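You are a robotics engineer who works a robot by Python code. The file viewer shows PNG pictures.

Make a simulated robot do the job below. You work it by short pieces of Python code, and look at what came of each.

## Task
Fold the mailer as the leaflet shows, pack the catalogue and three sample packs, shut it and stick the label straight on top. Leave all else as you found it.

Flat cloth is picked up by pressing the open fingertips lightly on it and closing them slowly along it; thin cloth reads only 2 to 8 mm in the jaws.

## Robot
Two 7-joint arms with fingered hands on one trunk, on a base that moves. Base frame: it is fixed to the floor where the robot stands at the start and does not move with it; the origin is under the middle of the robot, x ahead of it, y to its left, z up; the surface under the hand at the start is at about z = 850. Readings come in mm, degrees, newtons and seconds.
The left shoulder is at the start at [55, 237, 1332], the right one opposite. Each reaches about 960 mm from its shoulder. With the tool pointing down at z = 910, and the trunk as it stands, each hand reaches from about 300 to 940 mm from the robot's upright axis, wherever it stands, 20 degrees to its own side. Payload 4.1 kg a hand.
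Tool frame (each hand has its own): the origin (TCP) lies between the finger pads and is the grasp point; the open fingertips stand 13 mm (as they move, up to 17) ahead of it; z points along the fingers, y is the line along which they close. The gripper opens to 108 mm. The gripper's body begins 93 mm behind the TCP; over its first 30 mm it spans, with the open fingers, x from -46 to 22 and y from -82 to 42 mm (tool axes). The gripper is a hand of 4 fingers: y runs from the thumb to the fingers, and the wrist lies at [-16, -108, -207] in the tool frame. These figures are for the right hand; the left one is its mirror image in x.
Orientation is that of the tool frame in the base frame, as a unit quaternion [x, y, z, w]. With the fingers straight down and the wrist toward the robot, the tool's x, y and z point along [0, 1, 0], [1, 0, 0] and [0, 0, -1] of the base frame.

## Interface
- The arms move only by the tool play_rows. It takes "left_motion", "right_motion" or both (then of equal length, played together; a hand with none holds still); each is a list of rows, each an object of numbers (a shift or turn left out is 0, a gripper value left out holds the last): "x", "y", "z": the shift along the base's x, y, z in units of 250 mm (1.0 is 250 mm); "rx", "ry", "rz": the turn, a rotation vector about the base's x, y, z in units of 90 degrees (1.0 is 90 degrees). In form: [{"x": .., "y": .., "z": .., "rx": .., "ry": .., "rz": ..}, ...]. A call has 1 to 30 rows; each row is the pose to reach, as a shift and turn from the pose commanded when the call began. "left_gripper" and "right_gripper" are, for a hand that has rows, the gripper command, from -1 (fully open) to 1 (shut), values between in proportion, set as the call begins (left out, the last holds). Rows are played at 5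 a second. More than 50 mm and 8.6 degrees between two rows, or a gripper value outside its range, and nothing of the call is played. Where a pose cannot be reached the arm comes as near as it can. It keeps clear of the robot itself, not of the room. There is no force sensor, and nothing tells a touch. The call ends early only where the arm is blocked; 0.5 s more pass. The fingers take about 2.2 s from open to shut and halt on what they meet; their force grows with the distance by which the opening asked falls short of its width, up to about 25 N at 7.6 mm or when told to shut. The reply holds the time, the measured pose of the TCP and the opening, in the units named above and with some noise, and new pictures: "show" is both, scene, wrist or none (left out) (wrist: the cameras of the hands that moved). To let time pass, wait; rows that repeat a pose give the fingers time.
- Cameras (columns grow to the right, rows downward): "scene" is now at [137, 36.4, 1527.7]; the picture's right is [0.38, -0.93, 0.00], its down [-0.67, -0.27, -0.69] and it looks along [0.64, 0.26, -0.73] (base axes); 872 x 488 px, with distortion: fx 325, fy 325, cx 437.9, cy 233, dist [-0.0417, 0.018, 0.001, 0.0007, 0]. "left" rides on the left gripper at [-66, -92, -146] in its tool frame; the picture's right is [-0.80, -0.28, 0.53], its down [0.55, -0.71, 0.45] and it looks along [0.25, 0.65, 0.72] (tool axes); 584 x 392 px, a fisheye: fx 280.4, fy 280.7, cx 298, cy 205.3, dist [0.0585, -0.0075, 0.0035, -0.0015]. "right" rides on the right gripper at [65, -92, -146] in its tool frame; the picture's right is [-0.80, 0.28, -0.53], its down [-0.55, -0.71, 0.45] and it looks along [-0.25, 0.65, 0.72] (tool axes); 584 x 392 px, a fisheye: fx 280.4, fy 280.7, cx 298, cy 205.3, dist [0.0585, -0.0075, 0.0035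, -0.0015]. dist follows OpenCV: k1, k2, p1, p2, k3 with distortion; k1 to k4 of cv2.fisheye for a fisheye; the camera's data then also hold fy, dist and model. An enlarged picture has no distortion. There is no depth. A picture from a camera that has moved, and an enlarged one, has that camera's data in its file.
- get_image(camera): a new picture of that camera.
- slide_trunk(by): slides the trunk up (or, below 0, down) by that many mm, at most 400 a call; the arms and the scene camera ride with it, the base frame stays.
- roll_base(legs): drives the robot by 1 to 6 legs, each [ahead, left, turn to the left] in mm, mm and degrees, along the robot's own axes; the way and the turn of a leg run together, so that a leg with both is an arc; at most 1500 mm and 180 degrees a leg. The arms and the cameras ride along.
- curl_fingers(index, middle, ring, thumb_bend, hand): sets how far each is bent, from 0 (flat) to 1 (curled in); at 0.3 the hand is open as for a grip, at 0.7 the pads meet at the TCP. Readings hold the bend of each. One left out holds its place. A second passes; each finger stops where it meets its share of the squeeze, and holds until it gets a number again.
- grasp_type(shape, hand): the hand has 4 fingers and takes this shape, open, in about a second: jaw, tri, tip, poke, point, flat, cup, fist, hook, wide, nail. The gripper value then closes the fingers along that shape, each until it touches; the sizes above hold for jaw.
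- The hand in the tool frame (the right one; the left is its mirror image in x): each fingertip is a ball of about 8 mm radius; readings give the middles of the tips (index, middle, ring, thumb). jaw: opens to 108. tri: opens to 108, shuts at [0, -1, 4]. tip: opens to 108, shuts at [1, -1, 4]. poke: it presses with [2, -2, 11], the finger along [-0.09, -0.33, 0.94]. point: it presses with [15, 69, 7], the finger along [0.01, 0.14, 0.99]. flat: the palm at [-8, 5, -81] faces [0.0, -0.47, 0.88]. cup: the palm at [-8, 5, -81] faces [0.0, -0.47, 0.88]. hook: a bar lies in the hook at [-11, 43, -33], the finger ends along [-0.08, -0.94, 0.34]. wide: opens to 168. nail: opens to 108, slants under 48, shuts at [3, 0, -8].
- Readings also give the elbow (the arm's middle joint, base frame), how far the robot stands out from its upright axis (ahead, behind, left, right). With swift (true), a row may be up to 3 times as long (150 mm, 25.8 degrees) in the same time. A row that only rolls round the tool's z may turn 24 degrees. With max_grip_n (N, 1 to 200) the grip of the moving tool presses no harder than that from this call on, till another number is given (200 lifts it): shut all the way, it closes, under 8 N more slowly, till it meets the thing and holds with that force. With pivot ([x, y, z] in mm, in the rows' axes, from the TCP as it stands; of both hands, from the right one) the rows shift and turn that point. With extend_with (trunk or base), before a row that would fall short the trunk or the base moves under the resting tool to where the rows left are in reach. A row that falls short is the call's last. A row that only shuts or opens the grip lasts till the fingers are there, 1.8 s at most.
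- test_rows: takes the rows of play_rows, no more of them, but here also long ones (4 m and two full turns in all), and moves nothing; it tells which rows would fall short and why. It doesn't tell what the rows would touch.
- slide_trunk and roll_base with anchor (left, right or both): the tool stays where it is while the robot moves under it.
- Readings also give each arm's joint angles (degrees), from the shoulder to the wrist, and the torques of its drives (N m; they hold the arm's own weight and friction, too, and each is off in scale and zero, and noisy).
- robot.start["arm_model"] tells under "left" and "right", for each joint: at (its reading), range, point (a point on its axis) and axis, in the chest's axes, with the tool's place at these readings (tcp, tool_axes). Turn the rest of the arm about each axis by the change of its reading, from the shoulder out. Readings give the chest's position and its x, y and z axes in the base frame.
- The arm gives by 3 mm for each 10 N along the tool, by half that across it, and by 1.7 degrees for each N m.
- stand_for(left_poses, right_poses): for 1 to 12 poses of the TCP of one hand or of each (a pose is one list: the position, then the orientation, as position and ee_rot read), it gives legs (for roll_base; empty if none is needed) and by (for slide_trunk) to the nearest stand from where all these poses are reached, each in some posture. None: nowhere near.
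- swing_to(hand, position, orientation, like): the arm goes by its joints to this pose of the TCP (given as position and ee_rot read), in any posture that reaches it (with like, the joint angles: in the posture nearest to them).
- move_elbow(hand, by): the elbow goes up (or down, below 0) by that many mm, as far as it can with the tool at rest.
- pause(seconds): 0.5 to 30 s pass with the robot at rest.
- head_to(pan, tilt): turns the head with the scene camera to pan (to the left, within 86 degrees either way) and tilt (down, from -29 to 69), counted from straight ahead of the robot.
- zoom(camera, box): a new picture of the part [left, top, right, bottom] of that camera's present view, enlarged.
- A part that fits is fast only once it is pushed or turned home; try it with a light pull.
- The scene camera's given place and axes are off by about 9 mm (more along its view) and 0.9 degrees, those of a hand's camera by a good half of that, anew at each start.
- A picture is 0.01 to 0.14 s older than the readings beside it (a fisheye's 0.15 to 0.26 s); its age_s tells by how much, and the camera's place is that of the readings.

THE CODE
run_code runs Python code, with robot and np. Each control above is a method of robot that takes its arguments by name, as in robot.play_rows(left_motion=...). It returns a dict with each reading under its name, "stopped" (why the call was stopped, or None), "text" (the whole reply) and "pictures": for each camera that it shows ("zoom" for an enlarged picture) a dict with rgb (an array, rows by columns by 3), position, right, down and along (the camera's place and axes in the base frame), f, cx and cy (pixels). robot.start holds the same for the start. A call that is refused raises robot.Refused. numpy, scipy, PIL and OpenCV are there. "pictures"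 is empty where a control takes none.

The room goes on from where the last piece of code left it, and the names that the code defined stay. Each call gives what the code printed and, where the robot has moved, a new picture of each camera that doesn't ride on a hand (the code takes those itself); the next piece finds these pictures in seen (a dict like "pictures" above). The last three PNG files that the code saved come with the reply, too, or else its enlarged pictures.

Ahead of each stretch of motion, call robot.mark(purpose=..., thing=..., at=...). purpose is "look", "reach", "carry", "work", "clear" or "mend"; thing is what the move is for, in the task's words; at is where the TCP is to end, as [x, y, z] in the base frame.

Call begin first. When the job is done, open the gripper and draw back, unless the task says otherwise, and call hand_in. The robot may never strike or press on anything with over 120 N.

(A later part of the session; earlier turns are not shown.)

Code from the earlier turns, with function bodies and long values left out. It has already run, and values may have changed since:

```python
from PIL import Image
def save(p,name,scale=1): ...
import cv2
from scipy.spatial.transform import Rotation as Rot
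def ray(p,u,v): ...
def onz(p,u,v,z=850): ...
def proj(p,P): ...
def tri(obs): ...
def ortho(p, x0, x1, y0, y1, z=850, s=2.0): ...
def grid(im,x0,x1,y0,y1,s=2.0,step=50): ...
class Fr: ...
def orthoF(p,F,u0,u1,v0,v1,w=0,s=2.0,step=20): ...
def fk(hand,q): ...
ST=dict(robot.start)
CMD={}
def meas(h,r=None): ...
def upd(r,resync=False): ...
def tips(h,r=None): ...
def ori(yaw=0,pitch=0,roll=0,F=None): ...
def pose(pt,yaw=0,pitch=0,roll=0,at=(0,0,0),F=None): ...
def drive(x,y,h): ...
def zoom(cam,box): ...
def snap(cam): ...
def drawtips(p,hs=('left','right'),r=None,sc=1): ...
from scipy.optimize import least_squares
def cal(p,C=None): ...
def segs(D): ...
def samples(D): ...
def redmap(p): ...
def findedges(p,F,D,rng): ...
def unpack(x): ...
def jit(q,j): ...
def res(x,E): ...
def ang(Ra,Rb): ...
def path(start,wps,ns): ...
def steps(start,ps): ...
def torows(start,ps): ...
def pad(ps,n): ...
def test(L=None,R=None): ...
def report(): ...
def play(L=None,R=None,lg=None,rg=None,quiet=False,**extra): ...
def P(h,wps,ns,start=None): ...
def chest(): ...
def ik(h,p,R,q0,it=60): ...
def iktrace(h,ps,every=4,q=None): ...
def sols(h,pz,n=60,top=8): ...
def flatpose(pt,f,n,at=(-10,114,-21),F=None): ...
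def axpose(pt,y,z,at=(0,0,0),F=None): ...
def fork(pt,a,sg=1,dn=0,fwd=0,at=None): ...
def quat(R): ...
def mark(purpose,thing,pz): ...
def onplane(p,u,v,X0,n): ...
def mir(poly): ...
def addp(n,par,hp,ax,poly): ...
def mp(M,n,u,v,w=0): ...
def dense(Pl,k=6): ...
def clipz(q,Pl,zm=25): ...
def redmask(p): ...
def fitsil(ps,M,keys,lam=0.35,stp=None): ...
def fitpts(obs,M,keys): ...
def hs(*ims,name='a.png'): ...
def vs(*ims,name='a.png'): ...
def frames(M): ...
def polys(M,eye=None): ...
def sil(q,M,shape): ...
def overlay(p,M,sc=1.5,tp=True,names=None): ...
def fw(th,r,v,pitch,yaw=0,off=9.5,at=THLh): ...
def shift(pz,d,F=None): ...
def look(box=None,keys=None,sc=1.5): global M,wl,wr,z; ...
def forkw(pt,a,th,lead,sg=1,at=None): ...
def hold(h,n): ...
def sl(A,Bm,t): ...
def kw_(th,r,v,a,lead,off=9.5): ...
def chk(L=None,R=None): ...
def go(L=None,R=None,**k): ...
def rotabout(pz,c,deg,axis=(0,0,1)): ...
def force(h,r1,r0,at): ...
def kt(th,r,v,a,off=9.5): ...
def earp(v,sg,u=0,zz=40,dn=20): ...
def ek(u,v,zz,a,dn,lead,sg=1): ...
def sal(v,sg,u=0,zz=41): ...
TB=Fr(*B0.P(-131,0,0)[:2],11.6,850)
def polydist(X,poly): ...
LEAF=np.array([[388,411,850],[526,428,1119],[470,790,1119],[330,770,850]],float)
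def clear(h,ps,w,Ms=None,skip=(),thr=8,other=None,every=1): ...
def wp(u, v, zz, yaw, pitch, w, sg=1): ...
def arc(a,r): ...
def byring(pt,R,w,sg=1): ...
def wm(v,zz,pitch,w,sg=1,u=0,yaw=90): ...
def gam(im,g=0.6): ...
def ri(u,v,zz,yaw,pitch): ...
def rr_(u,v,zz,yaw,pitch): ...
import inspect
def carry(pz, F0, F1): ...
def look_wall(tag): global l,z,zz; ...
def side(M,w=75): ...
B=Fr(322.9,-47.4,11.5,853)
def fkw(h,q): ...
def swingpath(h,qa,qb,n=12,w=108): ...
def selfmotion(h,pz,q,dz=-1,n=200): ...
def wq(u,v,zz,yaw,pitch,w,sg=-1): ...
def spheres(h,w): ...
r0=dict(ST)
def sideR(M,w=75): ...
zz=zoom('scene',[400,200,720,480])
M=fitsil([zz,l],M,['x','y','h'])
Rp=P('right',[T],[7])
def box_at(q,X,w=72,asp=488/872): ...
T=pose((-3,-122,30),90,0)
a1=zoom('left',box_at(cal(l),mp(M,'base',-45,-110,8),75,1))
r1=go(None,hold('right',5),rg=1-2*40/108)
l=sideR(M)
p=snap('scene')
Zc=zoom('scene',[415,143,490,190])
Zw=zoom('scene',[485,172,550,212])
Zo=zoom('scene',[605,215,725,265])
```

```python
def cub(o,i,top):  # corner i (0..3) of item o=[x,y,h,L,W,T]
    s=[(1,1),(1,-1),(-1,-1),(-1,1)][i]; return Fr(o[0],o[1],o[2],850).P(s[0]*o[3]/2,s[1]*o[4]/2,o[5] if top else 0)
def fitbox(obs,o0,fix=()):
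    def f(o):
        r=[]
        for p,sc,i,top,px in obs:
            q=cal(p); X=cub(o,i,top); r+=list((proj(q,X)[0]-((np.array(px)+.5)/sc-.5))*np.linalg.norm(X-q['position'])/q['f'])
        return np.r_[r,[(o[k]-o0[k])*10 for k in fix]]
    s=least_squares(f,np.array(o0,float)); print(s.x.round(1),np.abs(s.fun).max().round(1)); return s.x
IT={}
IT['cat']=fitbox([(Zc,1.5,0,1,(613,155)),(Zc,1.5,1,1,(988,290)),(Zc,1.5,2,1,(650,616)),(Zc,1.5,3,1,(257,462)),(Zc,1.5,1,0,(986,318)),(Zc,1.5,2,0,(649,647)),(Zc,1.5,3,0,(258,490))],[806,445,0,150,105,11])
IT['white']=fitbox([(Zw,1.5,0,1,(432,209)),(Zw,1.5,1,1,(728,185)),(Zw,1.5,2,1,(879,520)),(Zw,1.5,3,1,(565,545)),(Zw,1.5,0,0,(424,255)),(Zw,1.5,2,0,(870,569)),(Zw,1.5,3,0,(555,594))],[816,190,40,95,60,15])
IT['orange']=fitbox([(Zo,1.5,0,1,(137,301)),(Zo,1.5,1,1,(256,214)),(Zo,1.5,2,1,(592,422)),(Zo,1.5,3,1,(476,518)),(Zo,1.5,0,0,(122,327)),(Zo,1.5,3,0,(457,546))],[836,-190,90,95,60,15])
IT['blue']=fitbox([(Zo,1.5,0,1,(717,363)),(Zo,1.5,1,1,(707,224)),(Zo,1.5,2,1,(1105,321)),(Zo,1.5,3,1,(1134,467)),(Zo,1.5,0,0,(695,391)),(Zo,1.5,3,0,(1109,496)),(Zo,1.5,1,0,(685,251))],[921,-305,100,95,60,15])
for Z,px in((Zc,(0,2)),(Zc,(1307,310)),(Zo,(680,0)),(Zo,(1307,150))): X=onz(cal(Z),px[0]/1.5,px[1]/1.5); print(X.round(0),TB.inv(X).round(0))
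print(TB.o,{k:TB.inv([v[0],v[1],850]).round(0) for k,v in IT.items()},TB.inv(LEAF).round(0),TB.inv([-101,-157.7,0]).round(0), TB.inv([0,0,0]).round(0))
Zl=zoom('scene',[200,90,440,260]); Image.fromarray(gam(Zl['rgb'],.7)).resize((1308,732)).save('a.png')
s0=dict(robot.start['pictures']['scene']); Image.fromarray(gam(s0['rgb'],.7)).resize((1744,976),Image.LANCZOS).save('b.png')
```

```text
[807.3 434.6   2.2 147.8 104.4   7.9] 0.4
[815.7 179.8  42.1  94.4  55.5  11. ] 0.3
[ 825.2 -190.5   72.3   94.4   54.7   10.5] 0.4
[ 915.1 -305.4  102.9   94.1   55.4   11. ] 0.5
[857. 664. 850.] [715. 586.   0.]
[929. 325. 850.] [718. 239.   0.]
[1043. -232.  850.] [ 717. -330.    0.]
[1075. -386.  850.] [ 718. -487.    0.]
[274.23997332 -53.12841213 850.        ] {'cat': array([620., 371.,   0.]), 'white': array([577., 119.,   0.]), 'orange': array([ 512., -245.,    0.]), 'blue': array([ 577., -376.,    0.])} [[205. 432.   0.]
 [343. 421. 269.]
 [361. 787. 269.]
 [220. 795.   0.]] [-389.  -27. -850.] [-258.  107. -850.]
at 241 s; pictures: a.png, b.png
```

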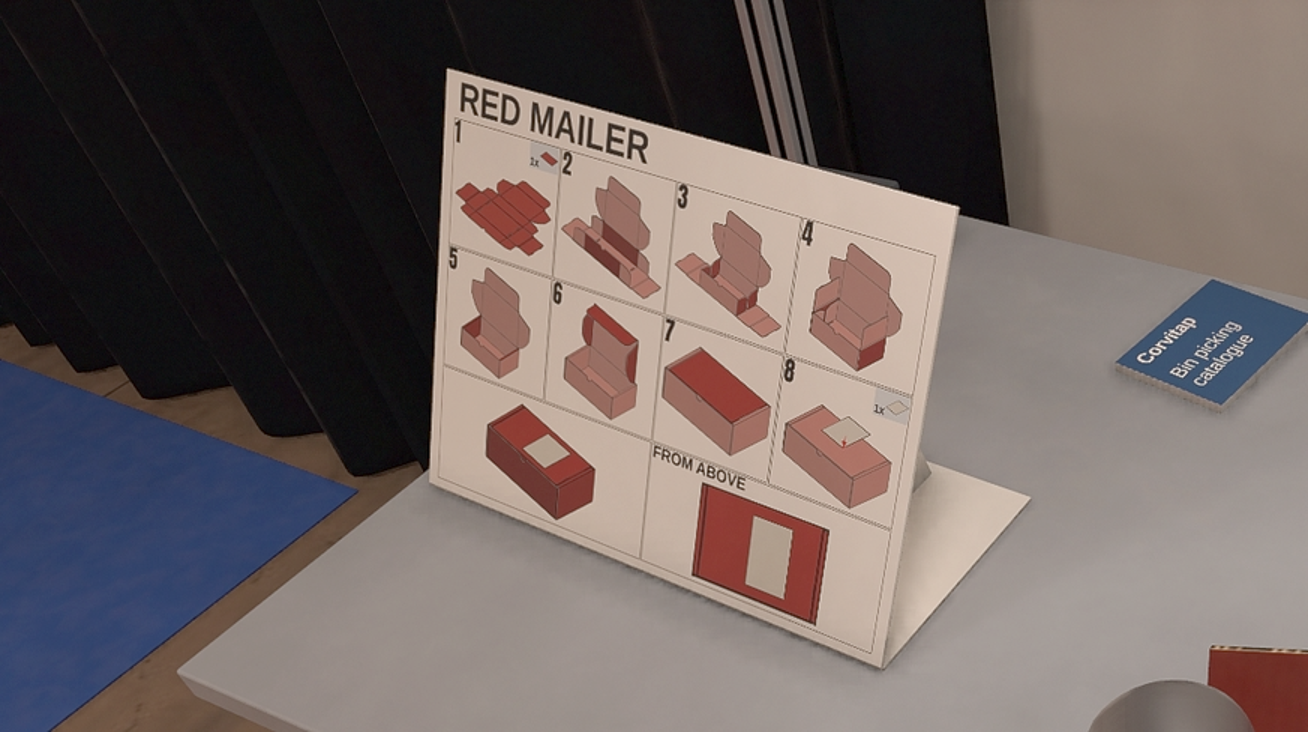

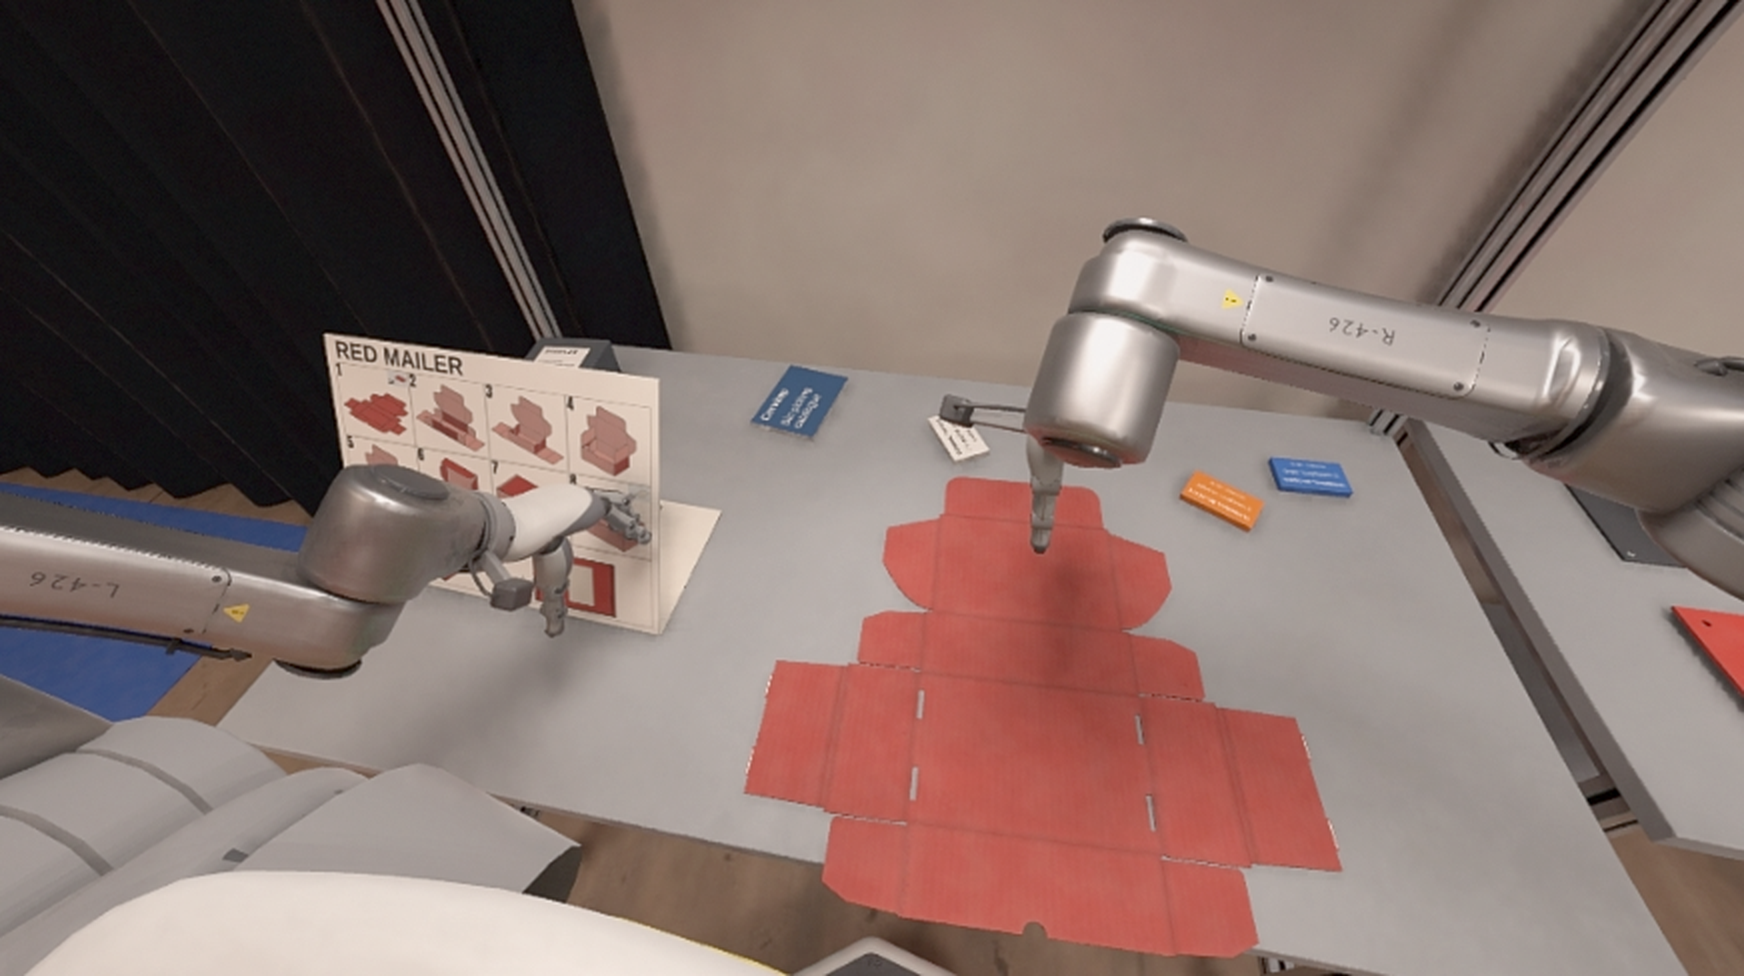

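```python
from contextlib import contextmanager
@contextmanager
def standing(u,v,hd,dz=0):
    old=(ST['chest position'],ST['chest axes']); p=TB.P(u,v,0); hh=11.6+hd
    Rz=Rot.from_euler('z',hh,degrees=True).as_matrix()
    ST['chest position']=list(np.array([p[0],p[1],1326+dz])+Rz@[-3,-3.7,0]); ST['chest axes']=Rz.T.tolist()
    try: yield
    finally: ST['chest position'],ST['chest axes']=old
W0=Fr(0,0,0,850)
def grip(name,yaw_add,zz=12,dx=0):
    o=IT[name]; return pose((o[0],o[1],zz),o[2]+yaw_add,0,at=(dx,0,0),F=W0)
G={'cat':('left',grip('cat',90)),'white':('left',grip('white',0)),'orange':('right',grip('orange',0)),'blue':('right',grip('blue',-90))}
Bsave=B; B=TB
with standing(-165,10,-5):
    for n,(h,pz) in G.items(): print(n,h); sols(h,pz,n=40,top=5)
    Bx=Fr(*TB.P(243,-26,0)[:2],6.6,853)
    for n,h,pz in(('cat in','left',pose((0,0,12),0,0,F=Bx)),('cat up','left',pose((0,0,110),0,0,F=Bx)),('orange in','right',pose((0,-60,20),0,0,F=Bx)),('blue in','right',pose((0,0,20),90,0,F=Bx))):
        print(n); sols(h,pz,n=40,top=5)
B=Bsave
```

```text
cat left
  m 31 [ 52.  26. -47.  39.  21. -84. 108.] elb [256. 306. 287.] wr [587. 266. 219.]
  m 26 [  76.    3.  118.   48.   58.   47. -115.] elb [299. 165. 376.] wr [587. 266. 219.]
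  m 25 [  56.    2.   62.   49.  109.   70. -119.] elb [256. 194. 277.] wr [587. 266. 219.]
  m 25 [ 52.  13.   1.  27. -24. -78.  94.] elb [257. 238. 276.] wr [587. 266. 219.]
  m 21 [  64.   32.  -67.   23. -135.   74.  -81.] elb [290. 317. 363.] wr [587. 266. 219.]
white left
  m 36 [ 51.  29. -70.  76.  23. -79. 100.] elb [248. 323. 281.] wr [476.  78. 219.]
  m 27 [ 35.   4. -21.  66. -16. -79.  65.] elb [166. 203. 179.] wr [476.  78. 219.]
  m 14 [  58.   31.  -62.   65. -150.   74.  -95.] elb [273. 322. 326.] wr [476.  78. 219.]
  m 13 [  34.   -5.   13.   76.  151.   76. -146.] elb [150. 166. 173.] wr [476.  78. 219.]
  m 1 [ 42. -22.  30.  60. -53. -61.  40.] elb [143.  58. 214.] wr [476.  78. 219.]
orange right
  m 66 [ 58.  45. -75.  76.  98. -38. -36.] elb [ 181. -462.  360.] wr [ 473. -348.  219.]
  m 52 [ 61.  44. -91.  54. -42.  36. 104.] elb [ 190. -451.  363.] wr [ 473. -348.  219.]
  m 48 [  41.   28.  -23.   50. -106.   66.  113.] elb [ 146. -400.  243.] wr [ 473. -348.  219.]
  m 46 [ 38.  27. -26.  74.  64. -69. -43.] elb [ 133. -393.  225.] wr [ 473. -348.  219.]
  m 22 [ 40.  -1.  19.  68.  26. -91. -67.] elb [ 152. -236.  200.] wr [ 473. -348.  219.]
blue right
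  m 65 [ 45.  42. -57.  69.  42. -43.  37.] elb [ 142. -461.  292.] wr [ 469. -395.  219.]
  m 42 [ 36.  19. -10.  64.  21. -60.   5.] elb [ 132. -352.  204.] wr [ 469. -395.  219.]
  m 20 [ 46.  -3.  37.  58.  -7. -63. -26.] elb [ 178. -225.  226.] wr [ 469. -395.  219.]
  m 7 [  37.   23.    4.   53. -152.   57.  165.] elb [ 134. -384.  222.] wr [ 469. -395.  219.]
  m 1 [  53.   44.  -61.   48. -110.   35. -171.] elb [ 167. -465.  336.] wr [ 469. -395.  219.]
cat in
  m 26 [ -1.   3. -54. 116. -28. -89.  48.] elb [-71. 229.  93.] wr [137.  -0. 222.]
  m 16 [ 44.  28. -96. 123.   3. -99. 107.] elb [204. 331. 229.] wr [137.  -0. 222.]
  m 2 [  -4.    1.  -32.  125.  162.   88. -155.] elb [-80. 228.  93.] wr [137.  -1. 222.]
  m 2 [  54.   28.  -83.  119. -162.   96.  -80.] elb [255. 307. 286.] wr [136.  -0. 222.]
cat up
  m 19 [  88.   25. -100.  125. -138.   88.  -53.] elb [323. 221. 486.] wr [136.  -0. 320.]
  m 13 [  -1.  -10.  -49.  125.  -34. -102.   31.] elb [-72. 147. 103.] wr [137.  -0. 320.]
  m 4 [  49.   28.  -88.  136.   13. -111.  106.] elb [234. 319. 260.] wr [137.  -0. 320.]
  m 0 [   8.    1.  -32.  135.  164.  109. -154.] elb [ -4. 218. 101.] wr [137.  -1. 320.]
  m 0 [  42.   25.  -58.  130. -164.  113. -103.] elb [212. 315. 231.] wr [137.  -1. 320.]
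orange in
  m 23 [ -8.   0. -45. 121. -28. -86.  35.] elb [-152. -216.   94.] wr [129. -92. 230.]
  m 17 [ 25.  31. -78. 127.  -7. -97.  85.] elb [  37. -411.  169.] wr [129. -92. 230.]
  m 9 [  70.   31. -101.  123. -155.   88.  -62.] elb [ 242. -369.  382.] wr [128. -92. 230.]
  m 0 [ -13.   -5.  -20.  130.  164.   83. -172.] elb [-170. -187.   98.] wr [129. -92. 230.]
blue in
  m 31 [  27.   29.  -45.  102. -118.   68.  141.] elb [  65. -408.  183.] wr [ 250. -135.  230.]
  m 24 [  69.   41. -112.  120.   31.  -24.   33.] elb [ 216. -431.  397.] wr [ 250. -135.  230.]
  m 24 [ 12.  12. -38. 120.  42. -90. -34.] elb [ -21. -308.  111.] wr [ 250. -135.  230.]
  m 17 [  84.   34. -130.  107.  -32.   -7.  106.] elb [ 258. -370.  469.] wr [ 250. -135.  230.]
  m 7 [  73.   39. -106.  102.  -98.   18.  165.] elb [ 233. -409.  417.] wr [ 250. -135.  230.]
at 241 s; pictures: none, as the robot has not moved
```

```python
l=snap('left'); r_=snap('right'); p=snap('scene')
hs(gam(cv2.resize(l['rgb'],None,fx=1.5,fy=1.5,interpolation=cv2.INTER_CUBIC),.6),gam(cv2.resize(r_['rgb'],None,fx=1.5,fy=1.5,interpolation=cv2.INTER_CUBIC),.6),name='a.png')
Zu=zoom('scene',[200,260,800,488]); Image.fromarray(gam(Zu['rgb'],.55)).resize((Zu['rgb'].shape[1]*2,Zu['rgb'].shape[0]*2),Image.LANCZOS).save('b.png'); print(Zu['rgb'].shape)
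```

```text
(487, 872, 3)
at 244 s; pictures: a.png, b.png
```

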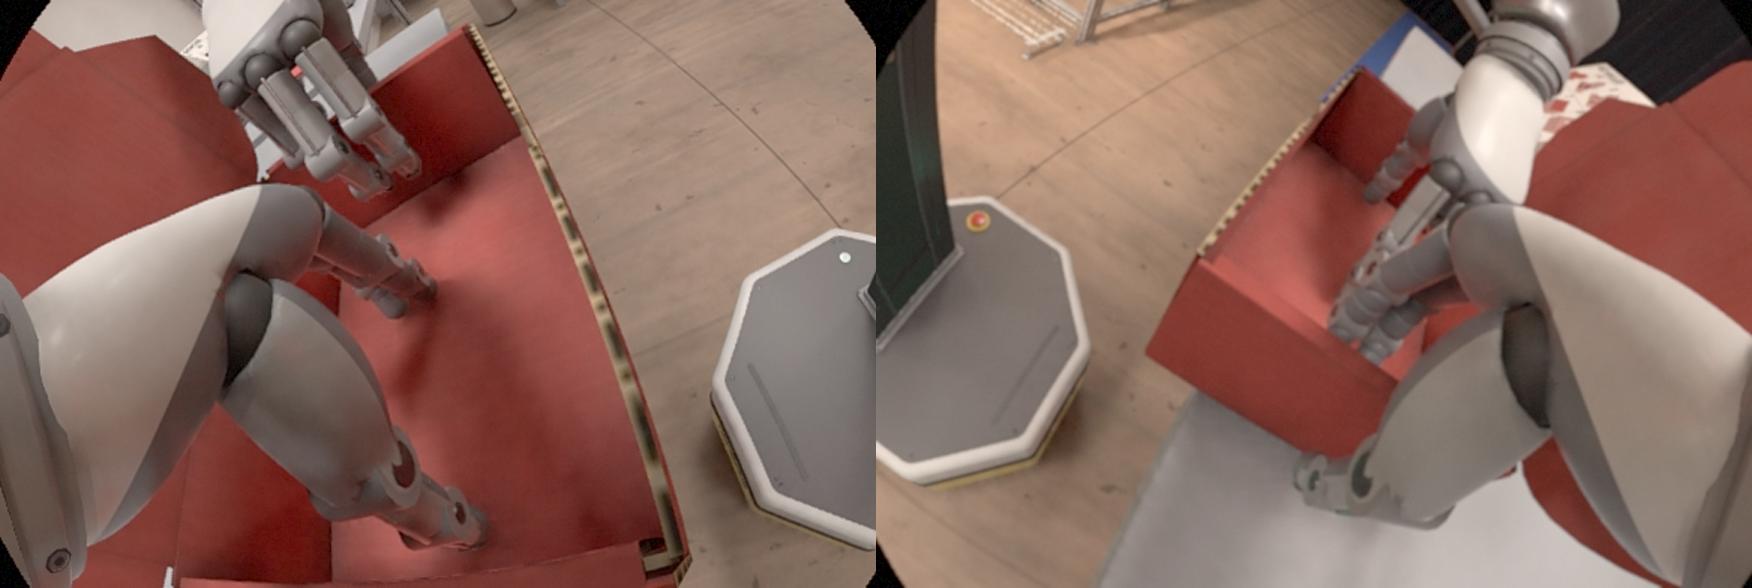

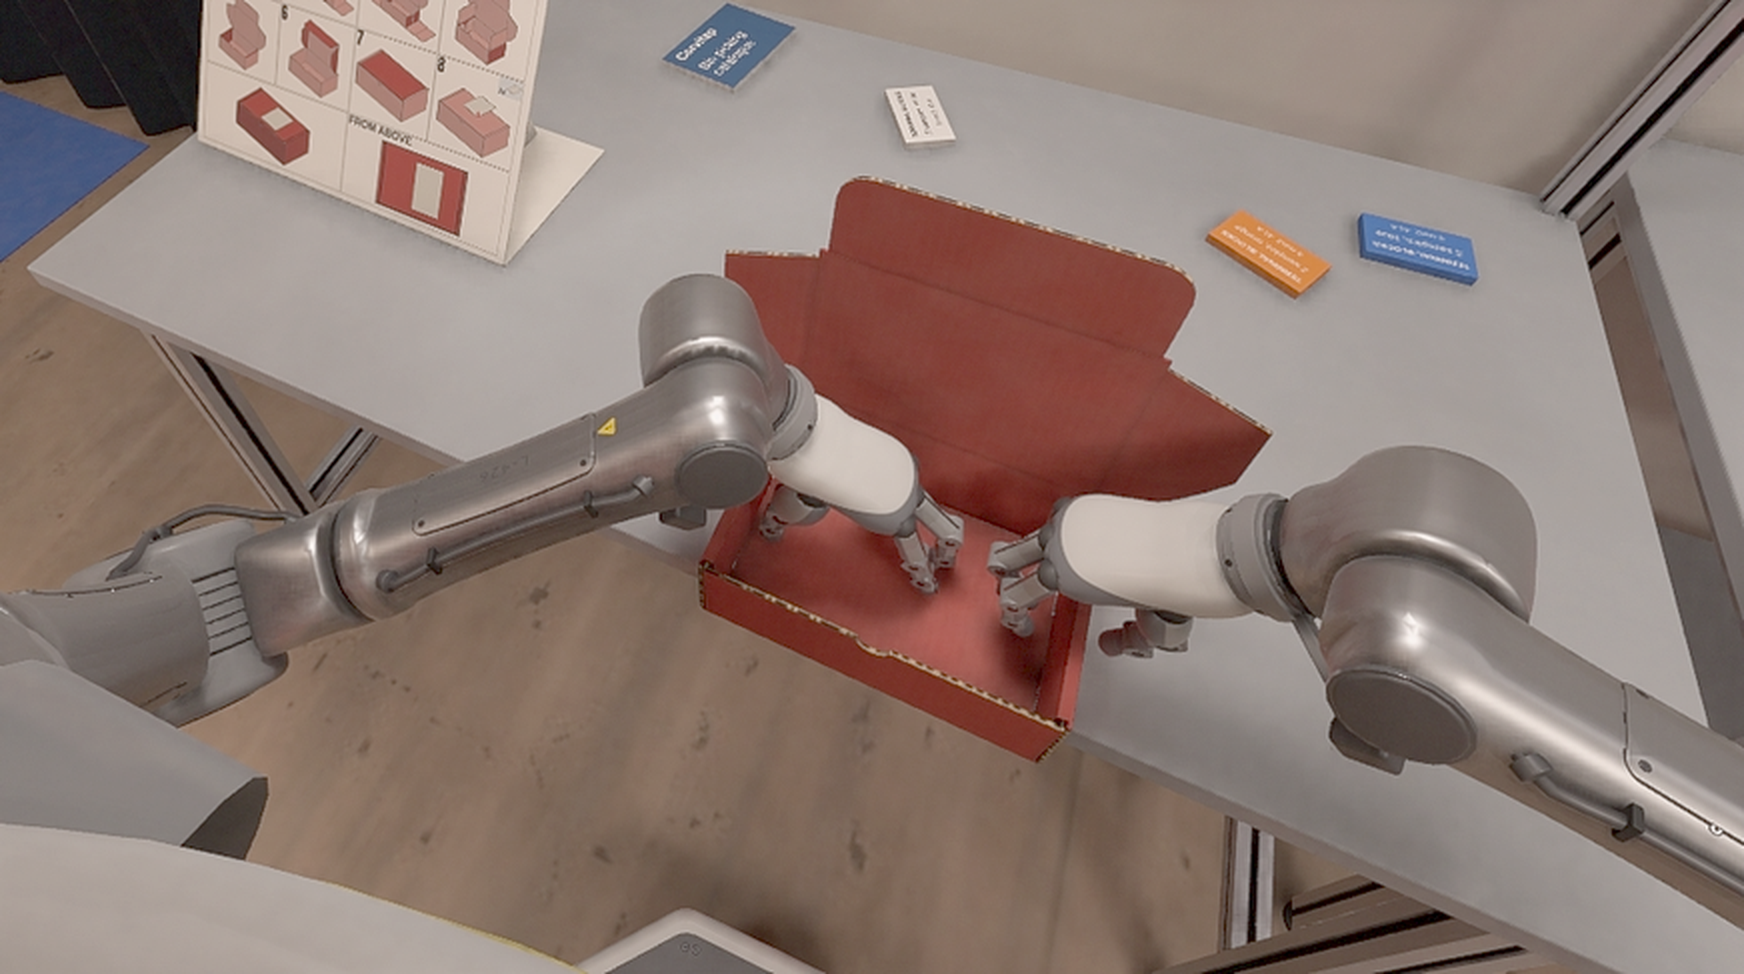

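```python
q=cal(Zu); pq=cal(p)
print('table FL corner',TB.inv(onz(q,28/2,268/2)).round(0),'right edge',TB.inv(onz(q,1575/2,225/2)).round(0),TB.inv(onz(q,1700/2,720/2)).round(0))
print('left foot',TB.inv(onz(pq,320,357,0)).round(0))
for zz_ in(0,100,300,600): print(zz_,'right leg px',TB.inv(onz(q,1225/2,970/2,zz_)).round(0),TB.inv(onz(q,1228/2,820/2,zz_)).round(0),'rail end',TB.inv(onz(q,1290/2,912/2,zz_)).round(0))
RB=Fr(-101,-157.7,14.9,0)
ql,qr=cal(l),cal(r_)
for nm,a,b in(('front-left',(757,510),(1072-876,250)),('front-right',(712,396),(1033-876,452))): pass
for zz_ in(250,):
    print([RB.inv(onz(ql,x/1.5,y/1.5,zz_)).round(0).tolist() for x,y in((835,229),(748,274),(712,396),(757,510),(860,292))])
    print([RB.inv(onz(qr,(x-876)/1.5,y/1.5,zz_)).round(0).tolist() for x,y in((990,197),(1068,247),(1090,352),(1033,452),(915,480),(962,253))])
print(RB.inv(onz(q,686/2,910/2,250)).round(0))
```

```text
table FL corner [  1. 863.   0.] right edge [ 683. -525.    0.] [ 180. -522.    0.]
left foot [  61.  805. -850.]
0 right leg px [ 127. -549. -850.] [ 307. -543. -850.] rail end [ 228. -624. -850.]
100 right leg px [ 101. -513. -750.] [ 270. -508. -750.] rail end [ 196. -583. -750.]
300 right leg px [  50. -441. -550.] [ 195. -436. -550.] rail end [ 131. -502. -550.]
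600 right leg px [ -27. -333. -250.] [  82. -330. -250.] rail end [  34. -379. -250.]
[[-114.0, -260.0, 250.0], [96.0, -268.0, 250.0], [269.0, -90.0, 250.0], [276.0, 113.0, 250.0], [-68.0, -127.0, 250.0]]
[[-112.0, 259.0, 250.0], [100.0, 265.0, 250.0], [264.0, 96.0, 250.0], [267.0, -116.0, 250.0], [118.0, -261.0, 250.0], [-64.0, 119.0, 250.0]]
[263. 104. 250.]
at 244 s; pictures: none, as the robot has not moved
```

```python
M=dict(M,oR=90,sR=90,iR=90,x=322.3,y=-50.2,h=10.9)
F0=Fr(M['x'],M['y'],M['h'],853); F1=Fr(*TB.P(243,-26,0)[:2],6.6,853)
R0=Fr(-101,-157.7,14.9,0); R1=Fr(*TB.P(-165,10,0)[:2],6.6,0)
readyL=pose((430,270,112),45,0,F=TB); readyR=pose((455,-375,105),1,0,F=TB)
preL=carry(readyL,R1,R0); preR=carry(readyR,R1,R0); print(TB.inv(preL[0]),TB.inv(preR[0]))
Rp=P('right',[pose((-3,-121,56),90,0),pose((-3,-124,108),88,0),pose((70,-230,125),52,0),preR],[3,2,5,6])
L0=(CMD['left'][0]+[0,0,1.5],CMD['left'][1]); L1=carry(L0,F0,F1)
Lp=hold('left',5)+P('left',[L1],[11],start=L0)
Ms=[]
for pz in Lp:
    t=np.linalg.norm((pz[0]-L0[0])[:2])/np.linalg.norm((L1[0]-L0[0])[:2]); Ms.append(dict(M,x=F0.o[0]+t*(F1.o[0]-F0.o[0]),y=F0.o[1]+t*(F1.o[1]-F0.o[1]),h=10.9+t*(6.6-10.9)))
clear('right',Rp[3:],80,Ms=Ms[3:],thr=15,other=(Lp[3:],108)); iktrace('right',Rp); iktrace('left',Lp)
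chk(Lp,Rp)
```

```text
[162.63240421 316.18537923 112.        ] [ 280.48029859 -318.44984969  105.        ]
3 [ 34.  56. -58. 132.  65. -57. -13.] 0.0 elb [-144. -536.  300.] wr [  12. -230.  291.]
7 [ 28.  64. -49. 136.  59. -55.   4.] 0.0 elb [-182. -576.  329.] wr [   6. -289.  329.]
11 [ 24.  63. -41. 125.  45. -58.  28.] 0.0 elb [-199. -578.  314.] wr [  47. -340.  327.]
15 [ 29.  53. -39. 107.  35. -65.  43.] 0.0 elb [-157. -533.  281.] wr [ 128. -347.  309.]
3 [ 16.  26. -43. 120.  46. -75. -23.] 0.0 elb [-264.  364.  142.] wr [ -9. 146. 211.]
7 [ 21.  25. -42. 112.  51. -75. -26.] 0.0 elb [-224.  352.  153.] wr [ 40. 142. 212.]
11 [ 33.  21. -40.  94.  59. -72. -35.] 0.0 elb [-153.  320.  184.] wr [134. 133. 212.]
15 [ 41.  17. -39.  78.  64. -71. -43.] 0.0 elb [-105.  289.  214.] wr [198. 128. 212.]
left 16 [23.3  0.5]
right 16 [37.6  9. ]
every row is in reach
at 246 s; pictures: scene
```

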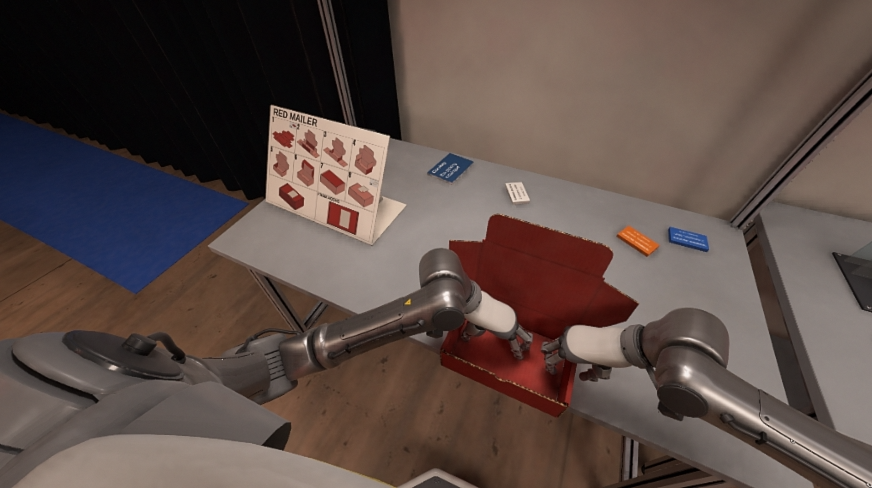

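```python
Rp=P('right',[pose((-3,-121,56),90,0),pose((-3,-124,108),88,0),pose((70,-230,125),52,0),preR],[3,2,5,7])
Lp=hold('left',5)+P('left',[L1],[12],start=L0)
mark('carry','mailer',L1)
r1=go(Lp,Rp,rg=1-2*76/108,max_grip_n=200)
M=dict(M,x=F1.o[0],y=F1.o[1],h=6.6)
pq=cal(snap('scene')); zz=zoom('scene',box_at(pq,mp(M,'base',30,0,120),300)); l=snap('left')
M=fitsil([zz],M,['x','y','h','K'])
a=zoom('left',box_at(cal(l),mp(M,'base',-20,-110,30),130,1))
hs(gam(overlay(zz,M,1),.7),gam(a['rgb'],.6),name='a.png')
```

```text
left 17 [21.3  0.5]
right 17 [33.1  9. ]
every row is in reach
Traceback (most recent call last):
  File "code121", line 4, in <module>
    r1=go(Lp,Rp,rg=1-2*76/108,max_grip_n=200)
  File "code31", line 11, in go
    assert chk(L,R); return play(L,R,**k)
                            ~~~~^^^^^^^^^
  File "code12", line 34, in play
    s=steps(CMD[h],PS[h]); assert s[0]<49.9 and s[1]<8.55,(h,s)
                                  ^^^^^^^^^^^^^^^^^^^^^^^
AssertionError: ('right', (np.float64(33.13815667702727), np.float64(8.950968986199289)))
at 246 s; pictures: scene
```

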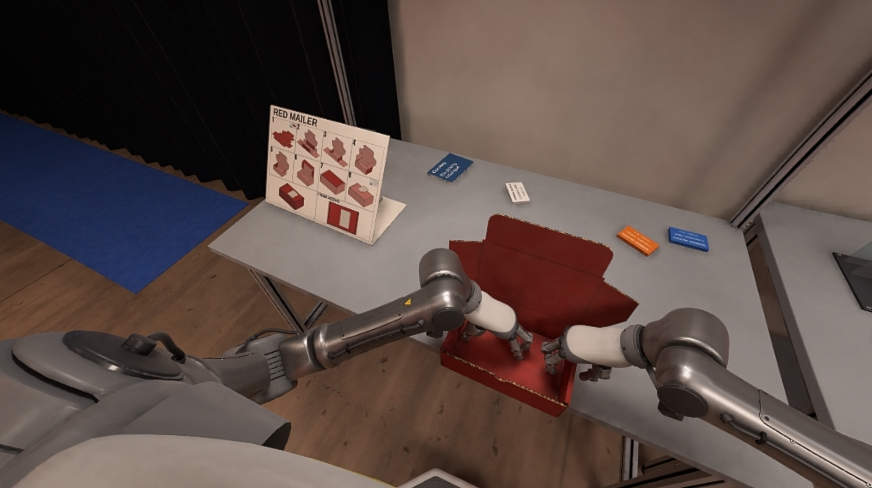

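```python
Rp=P('right',[pose((-3,-121,56),90,0),pose((-3,-124,108),87,0),pose((70,-230,125),56,0),preR],[3,2,5,7])
mark('carry','mailer',L1)
r1=go(Lp,Rp,rg=1-2*76/108,max_grip_n=200)
M=dict(M,x=F1.o[0],y=F1.o[1],h=6.6)
pq=cal(snap('scene')); zz=zoom('scene',box_at(pq,mp(M,'base',30,0,120),300)); l=snap('left')
M=fitsil([zz],M,['x','y','h','K'])
a=zoom('left',box_at(cal(l),mp(M,'base',-20,-110,30),130,1))
hs(gam(overlay(zz,M,1),.7),gam(a['rgb'],.6),name='a.png')
```

```text
left 17 [21.3  0.5]
right 17 [33.1  8.1]
every row is in reach
t 250.4
left tcpB [196.6  13.4  10.4] errB [ 0.3 -4.7  4.9] ang 1.5 w 101.7 q [40.4, 17.6, -38.9, 81.0, 64.2, -70.6, -42.5] elbB [-106.  297.  209.]
   tipsB [[194.7, -47.8, 8.2], [215.0, -47.4, 8.3], [222.5, 25.1, 68.6], [196.0, 75.2, 7.4]] bend [0.31, 0.29, 0.95, 0.37]
right tcpB [ 231.8 -312.7   99.5] errB [-0.4  1.2 -2.5] ang 0.4 w 74.3 q [27.8, 54.1, -38.3, 108.1, 34.8, -64.3, 43.9] elbB [-160. -538.  280.]
   tipsB [[274.9, -296.5, 96.0], [277.6, -314.4, 95.7], [228.1, -341.6, 159.2], [187.5, -324.7, 96.3]] bend [0.42, 0.42, 0.95, 0.43]
{'x': 512.1, 'y': -34.1, 'h': 10.1, 'K': 84.9} 0.0701
at 251 s; pictures: scene, a.png
```

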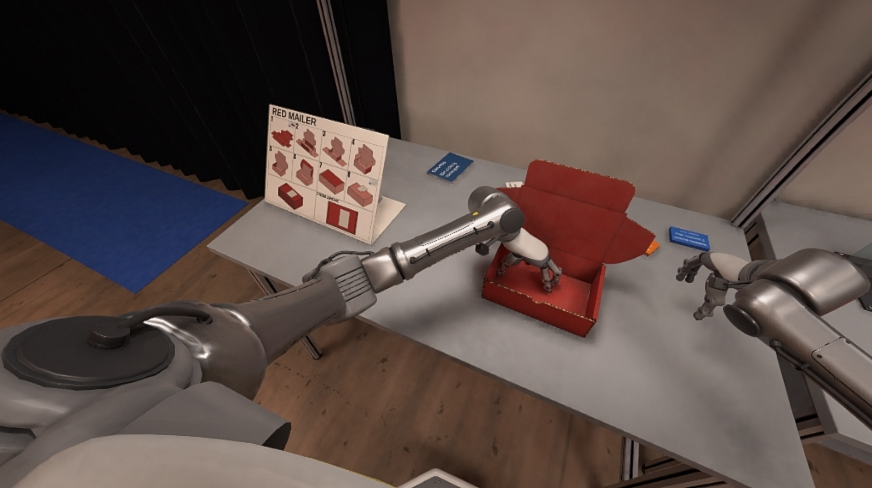

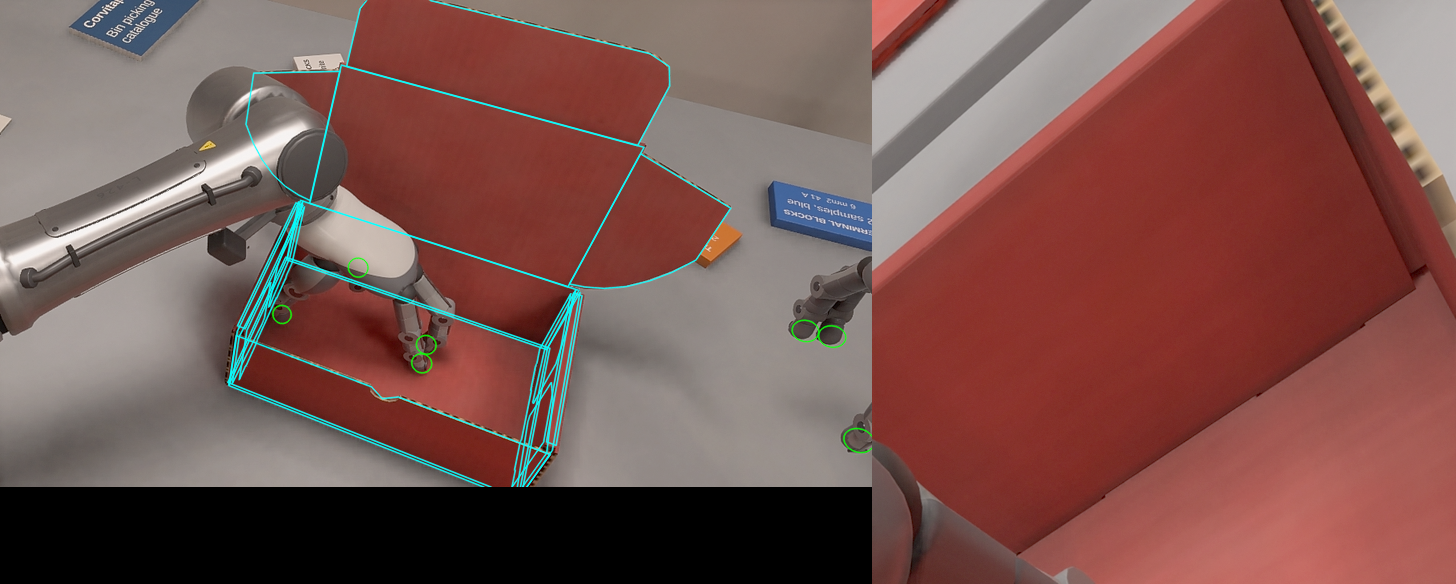

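```python
B=Fr(M['x'],M['y'],M['h'],853); print(B.inv(CMD['left'][0]),B.inv(preL[0]))
Lp=P('left',[pose((2,40,96),-79,0),pose((-40,130,128),-50,0),pose((-75,260,122),0,0),preL],[3,4,7,8])
clear('left',Lp[2:],108,thr=15); q=iktrace('left',Lp,3); print(steps(CMD['left'],Lp)); chk(Lp)
```

```text
[ 7.24929697 42.97956269  5.5       ] [-83.00442157 343.38614581 109.        ]
   left sL 0:thT+11
   left iL 0:thT+11
2 [ 43.  21. -36.  92.  64. -78. -31.] 0.0 elb [-287.  327.  231.] wr [ -3. 149. 303.]
5 [ 34.  27. -32. 109.  52. -81.  -8.] 0.0 elb [-340.  379.  206.] wr [-73. 205. 332.]
8 [ 25.  30. -27. 119.  38. -84.  10.] 0.0 elb [-396.  403.  182.] wr [-132.  247.  334.]
11 [ 19.  29. -24. 123.  24. -88.  24.] 0.0 elb [-435.  405.  164.] wr [-170.  271.  331.]
14 [ 16.  27. -22. 123.  11. -94.  38.] 0.0 elb [-451.  390.  149.] wr [-186.  276.  327.]
17 [  16.   22.  -20.  119.   -3. -102.   53.] 0.0 elb [-448.  364.  138.] wr [-181.  268.  322.]
20 [  17.   18.  -18.  114.  -12. -109.   63.] 0.0 elb [-435.  340.  134.] wr [-163.  264.  317.]
21 [  18.   18.  -18.  112.  -13. -110.   65.] 0.0 elb [-433.  336.  134.] wr [-159.  264.  316.]
(np.float64(37.400072439898864), np.float64(9.162273962291552))
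left 22 [37.4  9.2]
every row is in reach
at 251 s; pictures: scene
```

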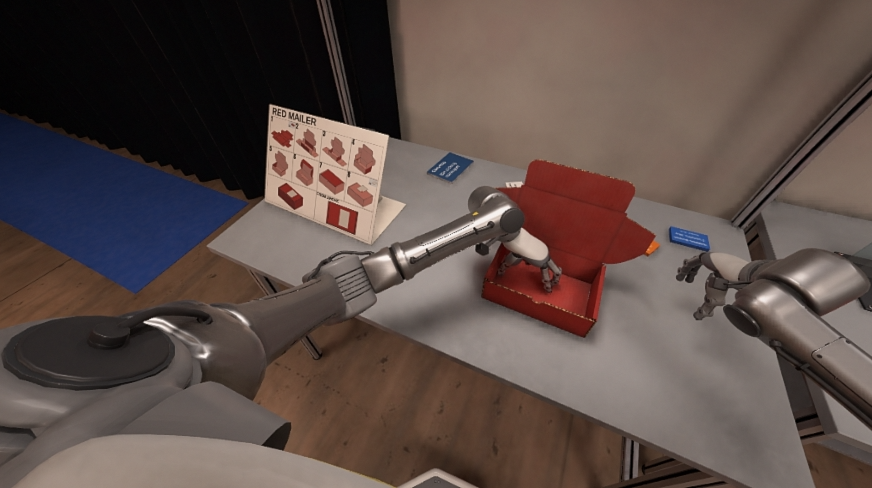

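```python
def lean(pz,deg,F): return (pz[0],F.R@Rot.from_euler('y',-deg,degrees=True).as_matrix()@F.R.T@pz[1])
readyL=lean(pose((440,272,105),45,0,F=TB),16,TB); preL=carry(readyL,R1,R0)
Lp=P('left',[pose((2,40,96),-78,0),lean(pose((-38,130,126),-52,0),5,B),lean(pose((-68,260,118),-2,0),13,B),preL],[3,4,7,9])
clear('left',Lp[2:],108,thr=15); q=iktrace('left',Lp,4)
mark('reach','catalogue',readyL)
r1=go(Lp)
r=upd(robot.grasp_type(shape='wide',hand='left'))
leg=drive(R1.o[0],R1.o[1],6.6); print(leg)
# clearance of both hands along the roll
for h,w in(('left',168),('right',76)):
    clear(h,[carry(CMD[h],R0,Fr(*(R0.o[:2]+t*(R1.o-R0.o)[:2]),14.9+t*(6.6-14.9),0)) for t in np.linspace(0,1,10)],w,thr=30)
```

```text
left sL 0:thT+11
   left iL 0:thT+11
3 [ 41.  22. -35.  97.  61. -78. -25.] 0.0 elb [-299.  340.  224.] wr [-21. 160. 314.]
7 [ 25.  29. -28. 118.  39. -78.  -0.] 0.0 elb [-397.  398.  179.] wr [-131.  240.  324.]
11 [ 12.  26. -22. 125.  17. -77.  17.] 0.0 elb [-476.  386.  140.] wr [-200.  277.  305.]
15 [  7.  17. -17. 123.  -5. -79.  33.] 0.0 elb [-508.  332.  111.] wr [-226.  276.  289.]
19 [  7.   7. -12. 117. -24. -84.  50.] 0.0 elb [-499.  270.  100.] wr [-216.  263.  279.]
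22 [  9.   3.  -8. 113. -32. -86.  58.] 0.0 elb [-487.  248.  101.] wr [-202.  259.  277.]
left 23 [37.5  8.2]
every row is in reach
t 256.6
left tcpB [-73.8 346.6 102.4] errB [-0.3 -0.4  0.4] ang 0.4 w 104.8 q [9.0, 13.1, -16.5, 114.8, -26.7, -91.5, 67.8] elbB [-489.  309.  108.]
   tipsB [[-31.7, 389.9, 112.7], [-47.5, 401.6, 108.8], [-114.9, 354.1, 151.9], [-113.4, 301.5, 86.4]] bend [0.31, 0.3, 0.95, 0.32]
right tcpB [  50.7 -286.4   99. ] errB [-0.3  1.7 -3. ] ang 0.4 w 74.3 q [27.7, 54.0, -38.3, 108.2, 34.6, -64.2, 43.9] elbB [-334. -516.  282.]
   tipsB [[93.3, -269.1, 95.5], [96.5, -286.9, 95.2], [47.6, -315.3, 158.7], [6.7, -299.5, 95.8]] bend [0.42, 0.42, 0.95, 0.43]
[223.22471666806405, 40.33154470346966, -8.3]
   left leaflet 2:rngT+23 3:rngT+29
at 257 s; pictures: scene
```

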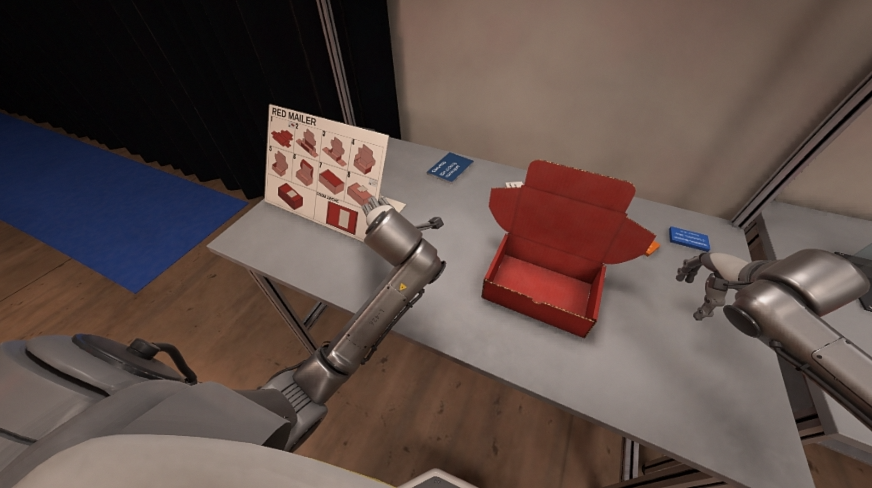

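```python
l=snap('left'); p=snap('scene')
def drawpoly(im,q,X,sc,col=(0,255,255),closed=True):
    X=np.array(X); D=np.vstack([np.linspace(X[i],X[(i+1)%len(X)],20) for i in range(len(X)-(0 if closed else 1))])
    cv2.polylines(im,[np.int32(np.clip((proj(q,D)+.5)*sc-.5,-9000,9000)*16)],False,col,1,cv2.LINE_AA,4); return im
a=drawpoly(drawtips(cal(l),sc=1.5),cal(l),LEAF,1.5); Zl=zoom('scene',[240,90,460,260]); b=drawpoly(drawtips(cal(Zl),sc=1),cal(Zl),LEAF,1)
hs(gam(a,.7),gam(b,.7),name='a.png')
```

```text
at 257 s; pictures: a.png
```

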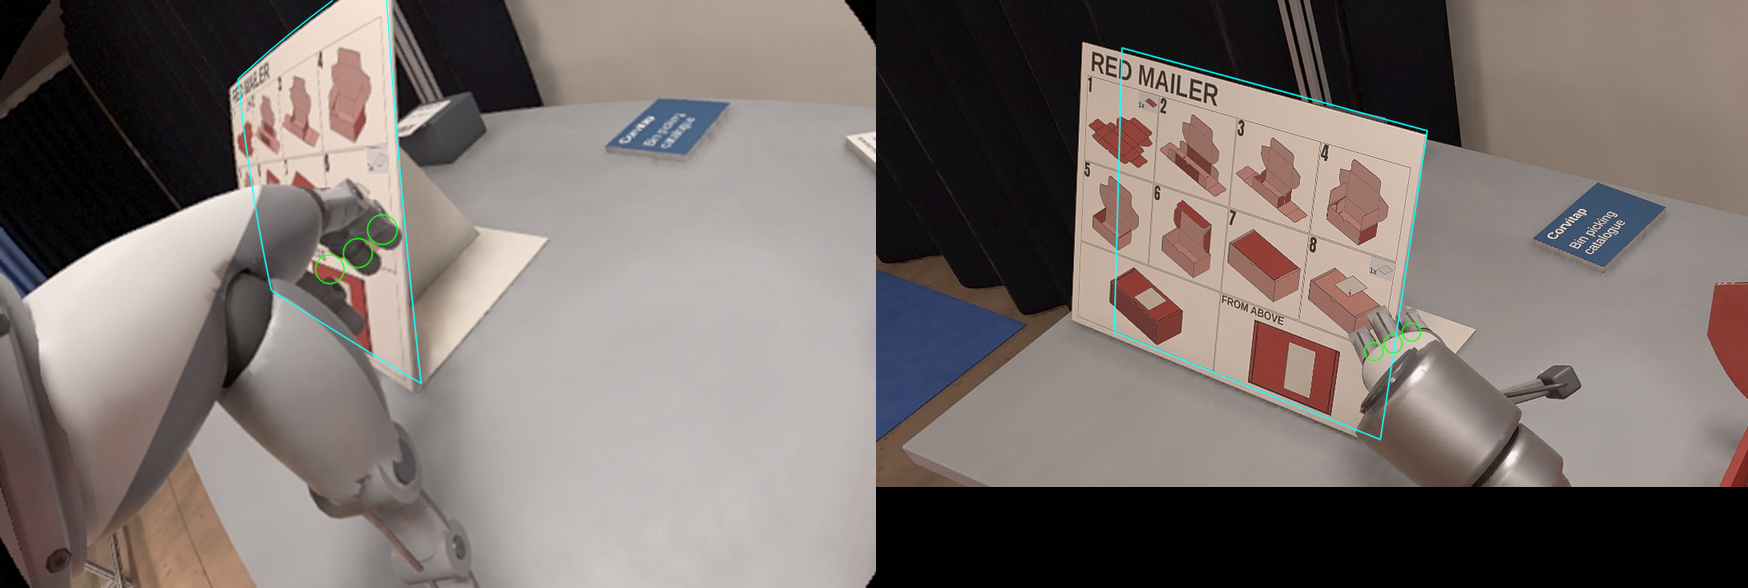

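```python
R1=Fr(*TB.P(-165,-2,0)[:2],6.6,0)
for h,w in(('left',168),('right',76)):
    clear(h,[carry(CMD[h],R0,Fr(*(R0.o[:2]+t*(R1.o-R0.o)[:2]),14.9+t*(6.6-14.9),0)) for t in np.linspace(0,1,10)],w,thr=35)
leg=drive(R1.o[0],R1.o[1],6.6)
mark('reach','catalogue and sample packs',carry(CMD['left'],R0,R1))
r=upd(robot.roll_base(legs=[leg]),True); print(r['stopped'],ST['t'],ST['robot x, y, heading'],R1.o); report()
l=snap('left'); r_=snap('right'); p=snap('scene')
def drawitems(p,sc=1.5):
    q=cal(p); im=drawtips(q,sc=sc)
    for o in IT.values():
        X=[cub(o,i,1) for i in range(4)]
        if all((x-q['position'])@q['along']>20 for x in X): drawpoly(im,q,X,sc)
    return im
hs(gam(drawitems(l),.7),gam(drawitems(r_),.7),name='a.png'); Image.fromarray(gam(drawitems(p,2),.7)).save('b.png')
```

```text
left leaflet 2:rngT+25 3:rngT+33
   left fL 7:cam+28 8:cam+29
None 260.0 [109.3, -92.4, 6.2] [113.01221298 -88.26541962   0.        ]
left tcpB [196.3 292.9 102.1] errB [0. 0. 0.] ang 0.0 w 166.7 q [9.0, 13.1, -16.4, 114.8, -26.6, -91.5, 67.7] elbB [-222.  315.  108.]
   tipsB [[257.6, 352.5, 139.4], [245.3, 364.8, 137.3], [231.4, 377.9, 137.4], [125.8, 234.2, 96.8]] bend [0.12, 0.14, 0.1, 0.0]
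right tcpB [ 227.7 -352.2  100. ] errB [0. 0. 0.] ang 0.0 w 74.3 q [27.9, 54.0, -38.4, 108.1, 34.8, -64.4, 43.8] elbB [-188. -524.  281.]
   tipsB [[272.3, -341.2, 96.2], [272.9, -359.3, 96.0], [220.8, -380.2, 159.8], [182.2, -358.9, 97.1]] bend [0.42, 0.42, 0.95, 0.43]
at 260 s; pictures: scene, a.png, b.png
```

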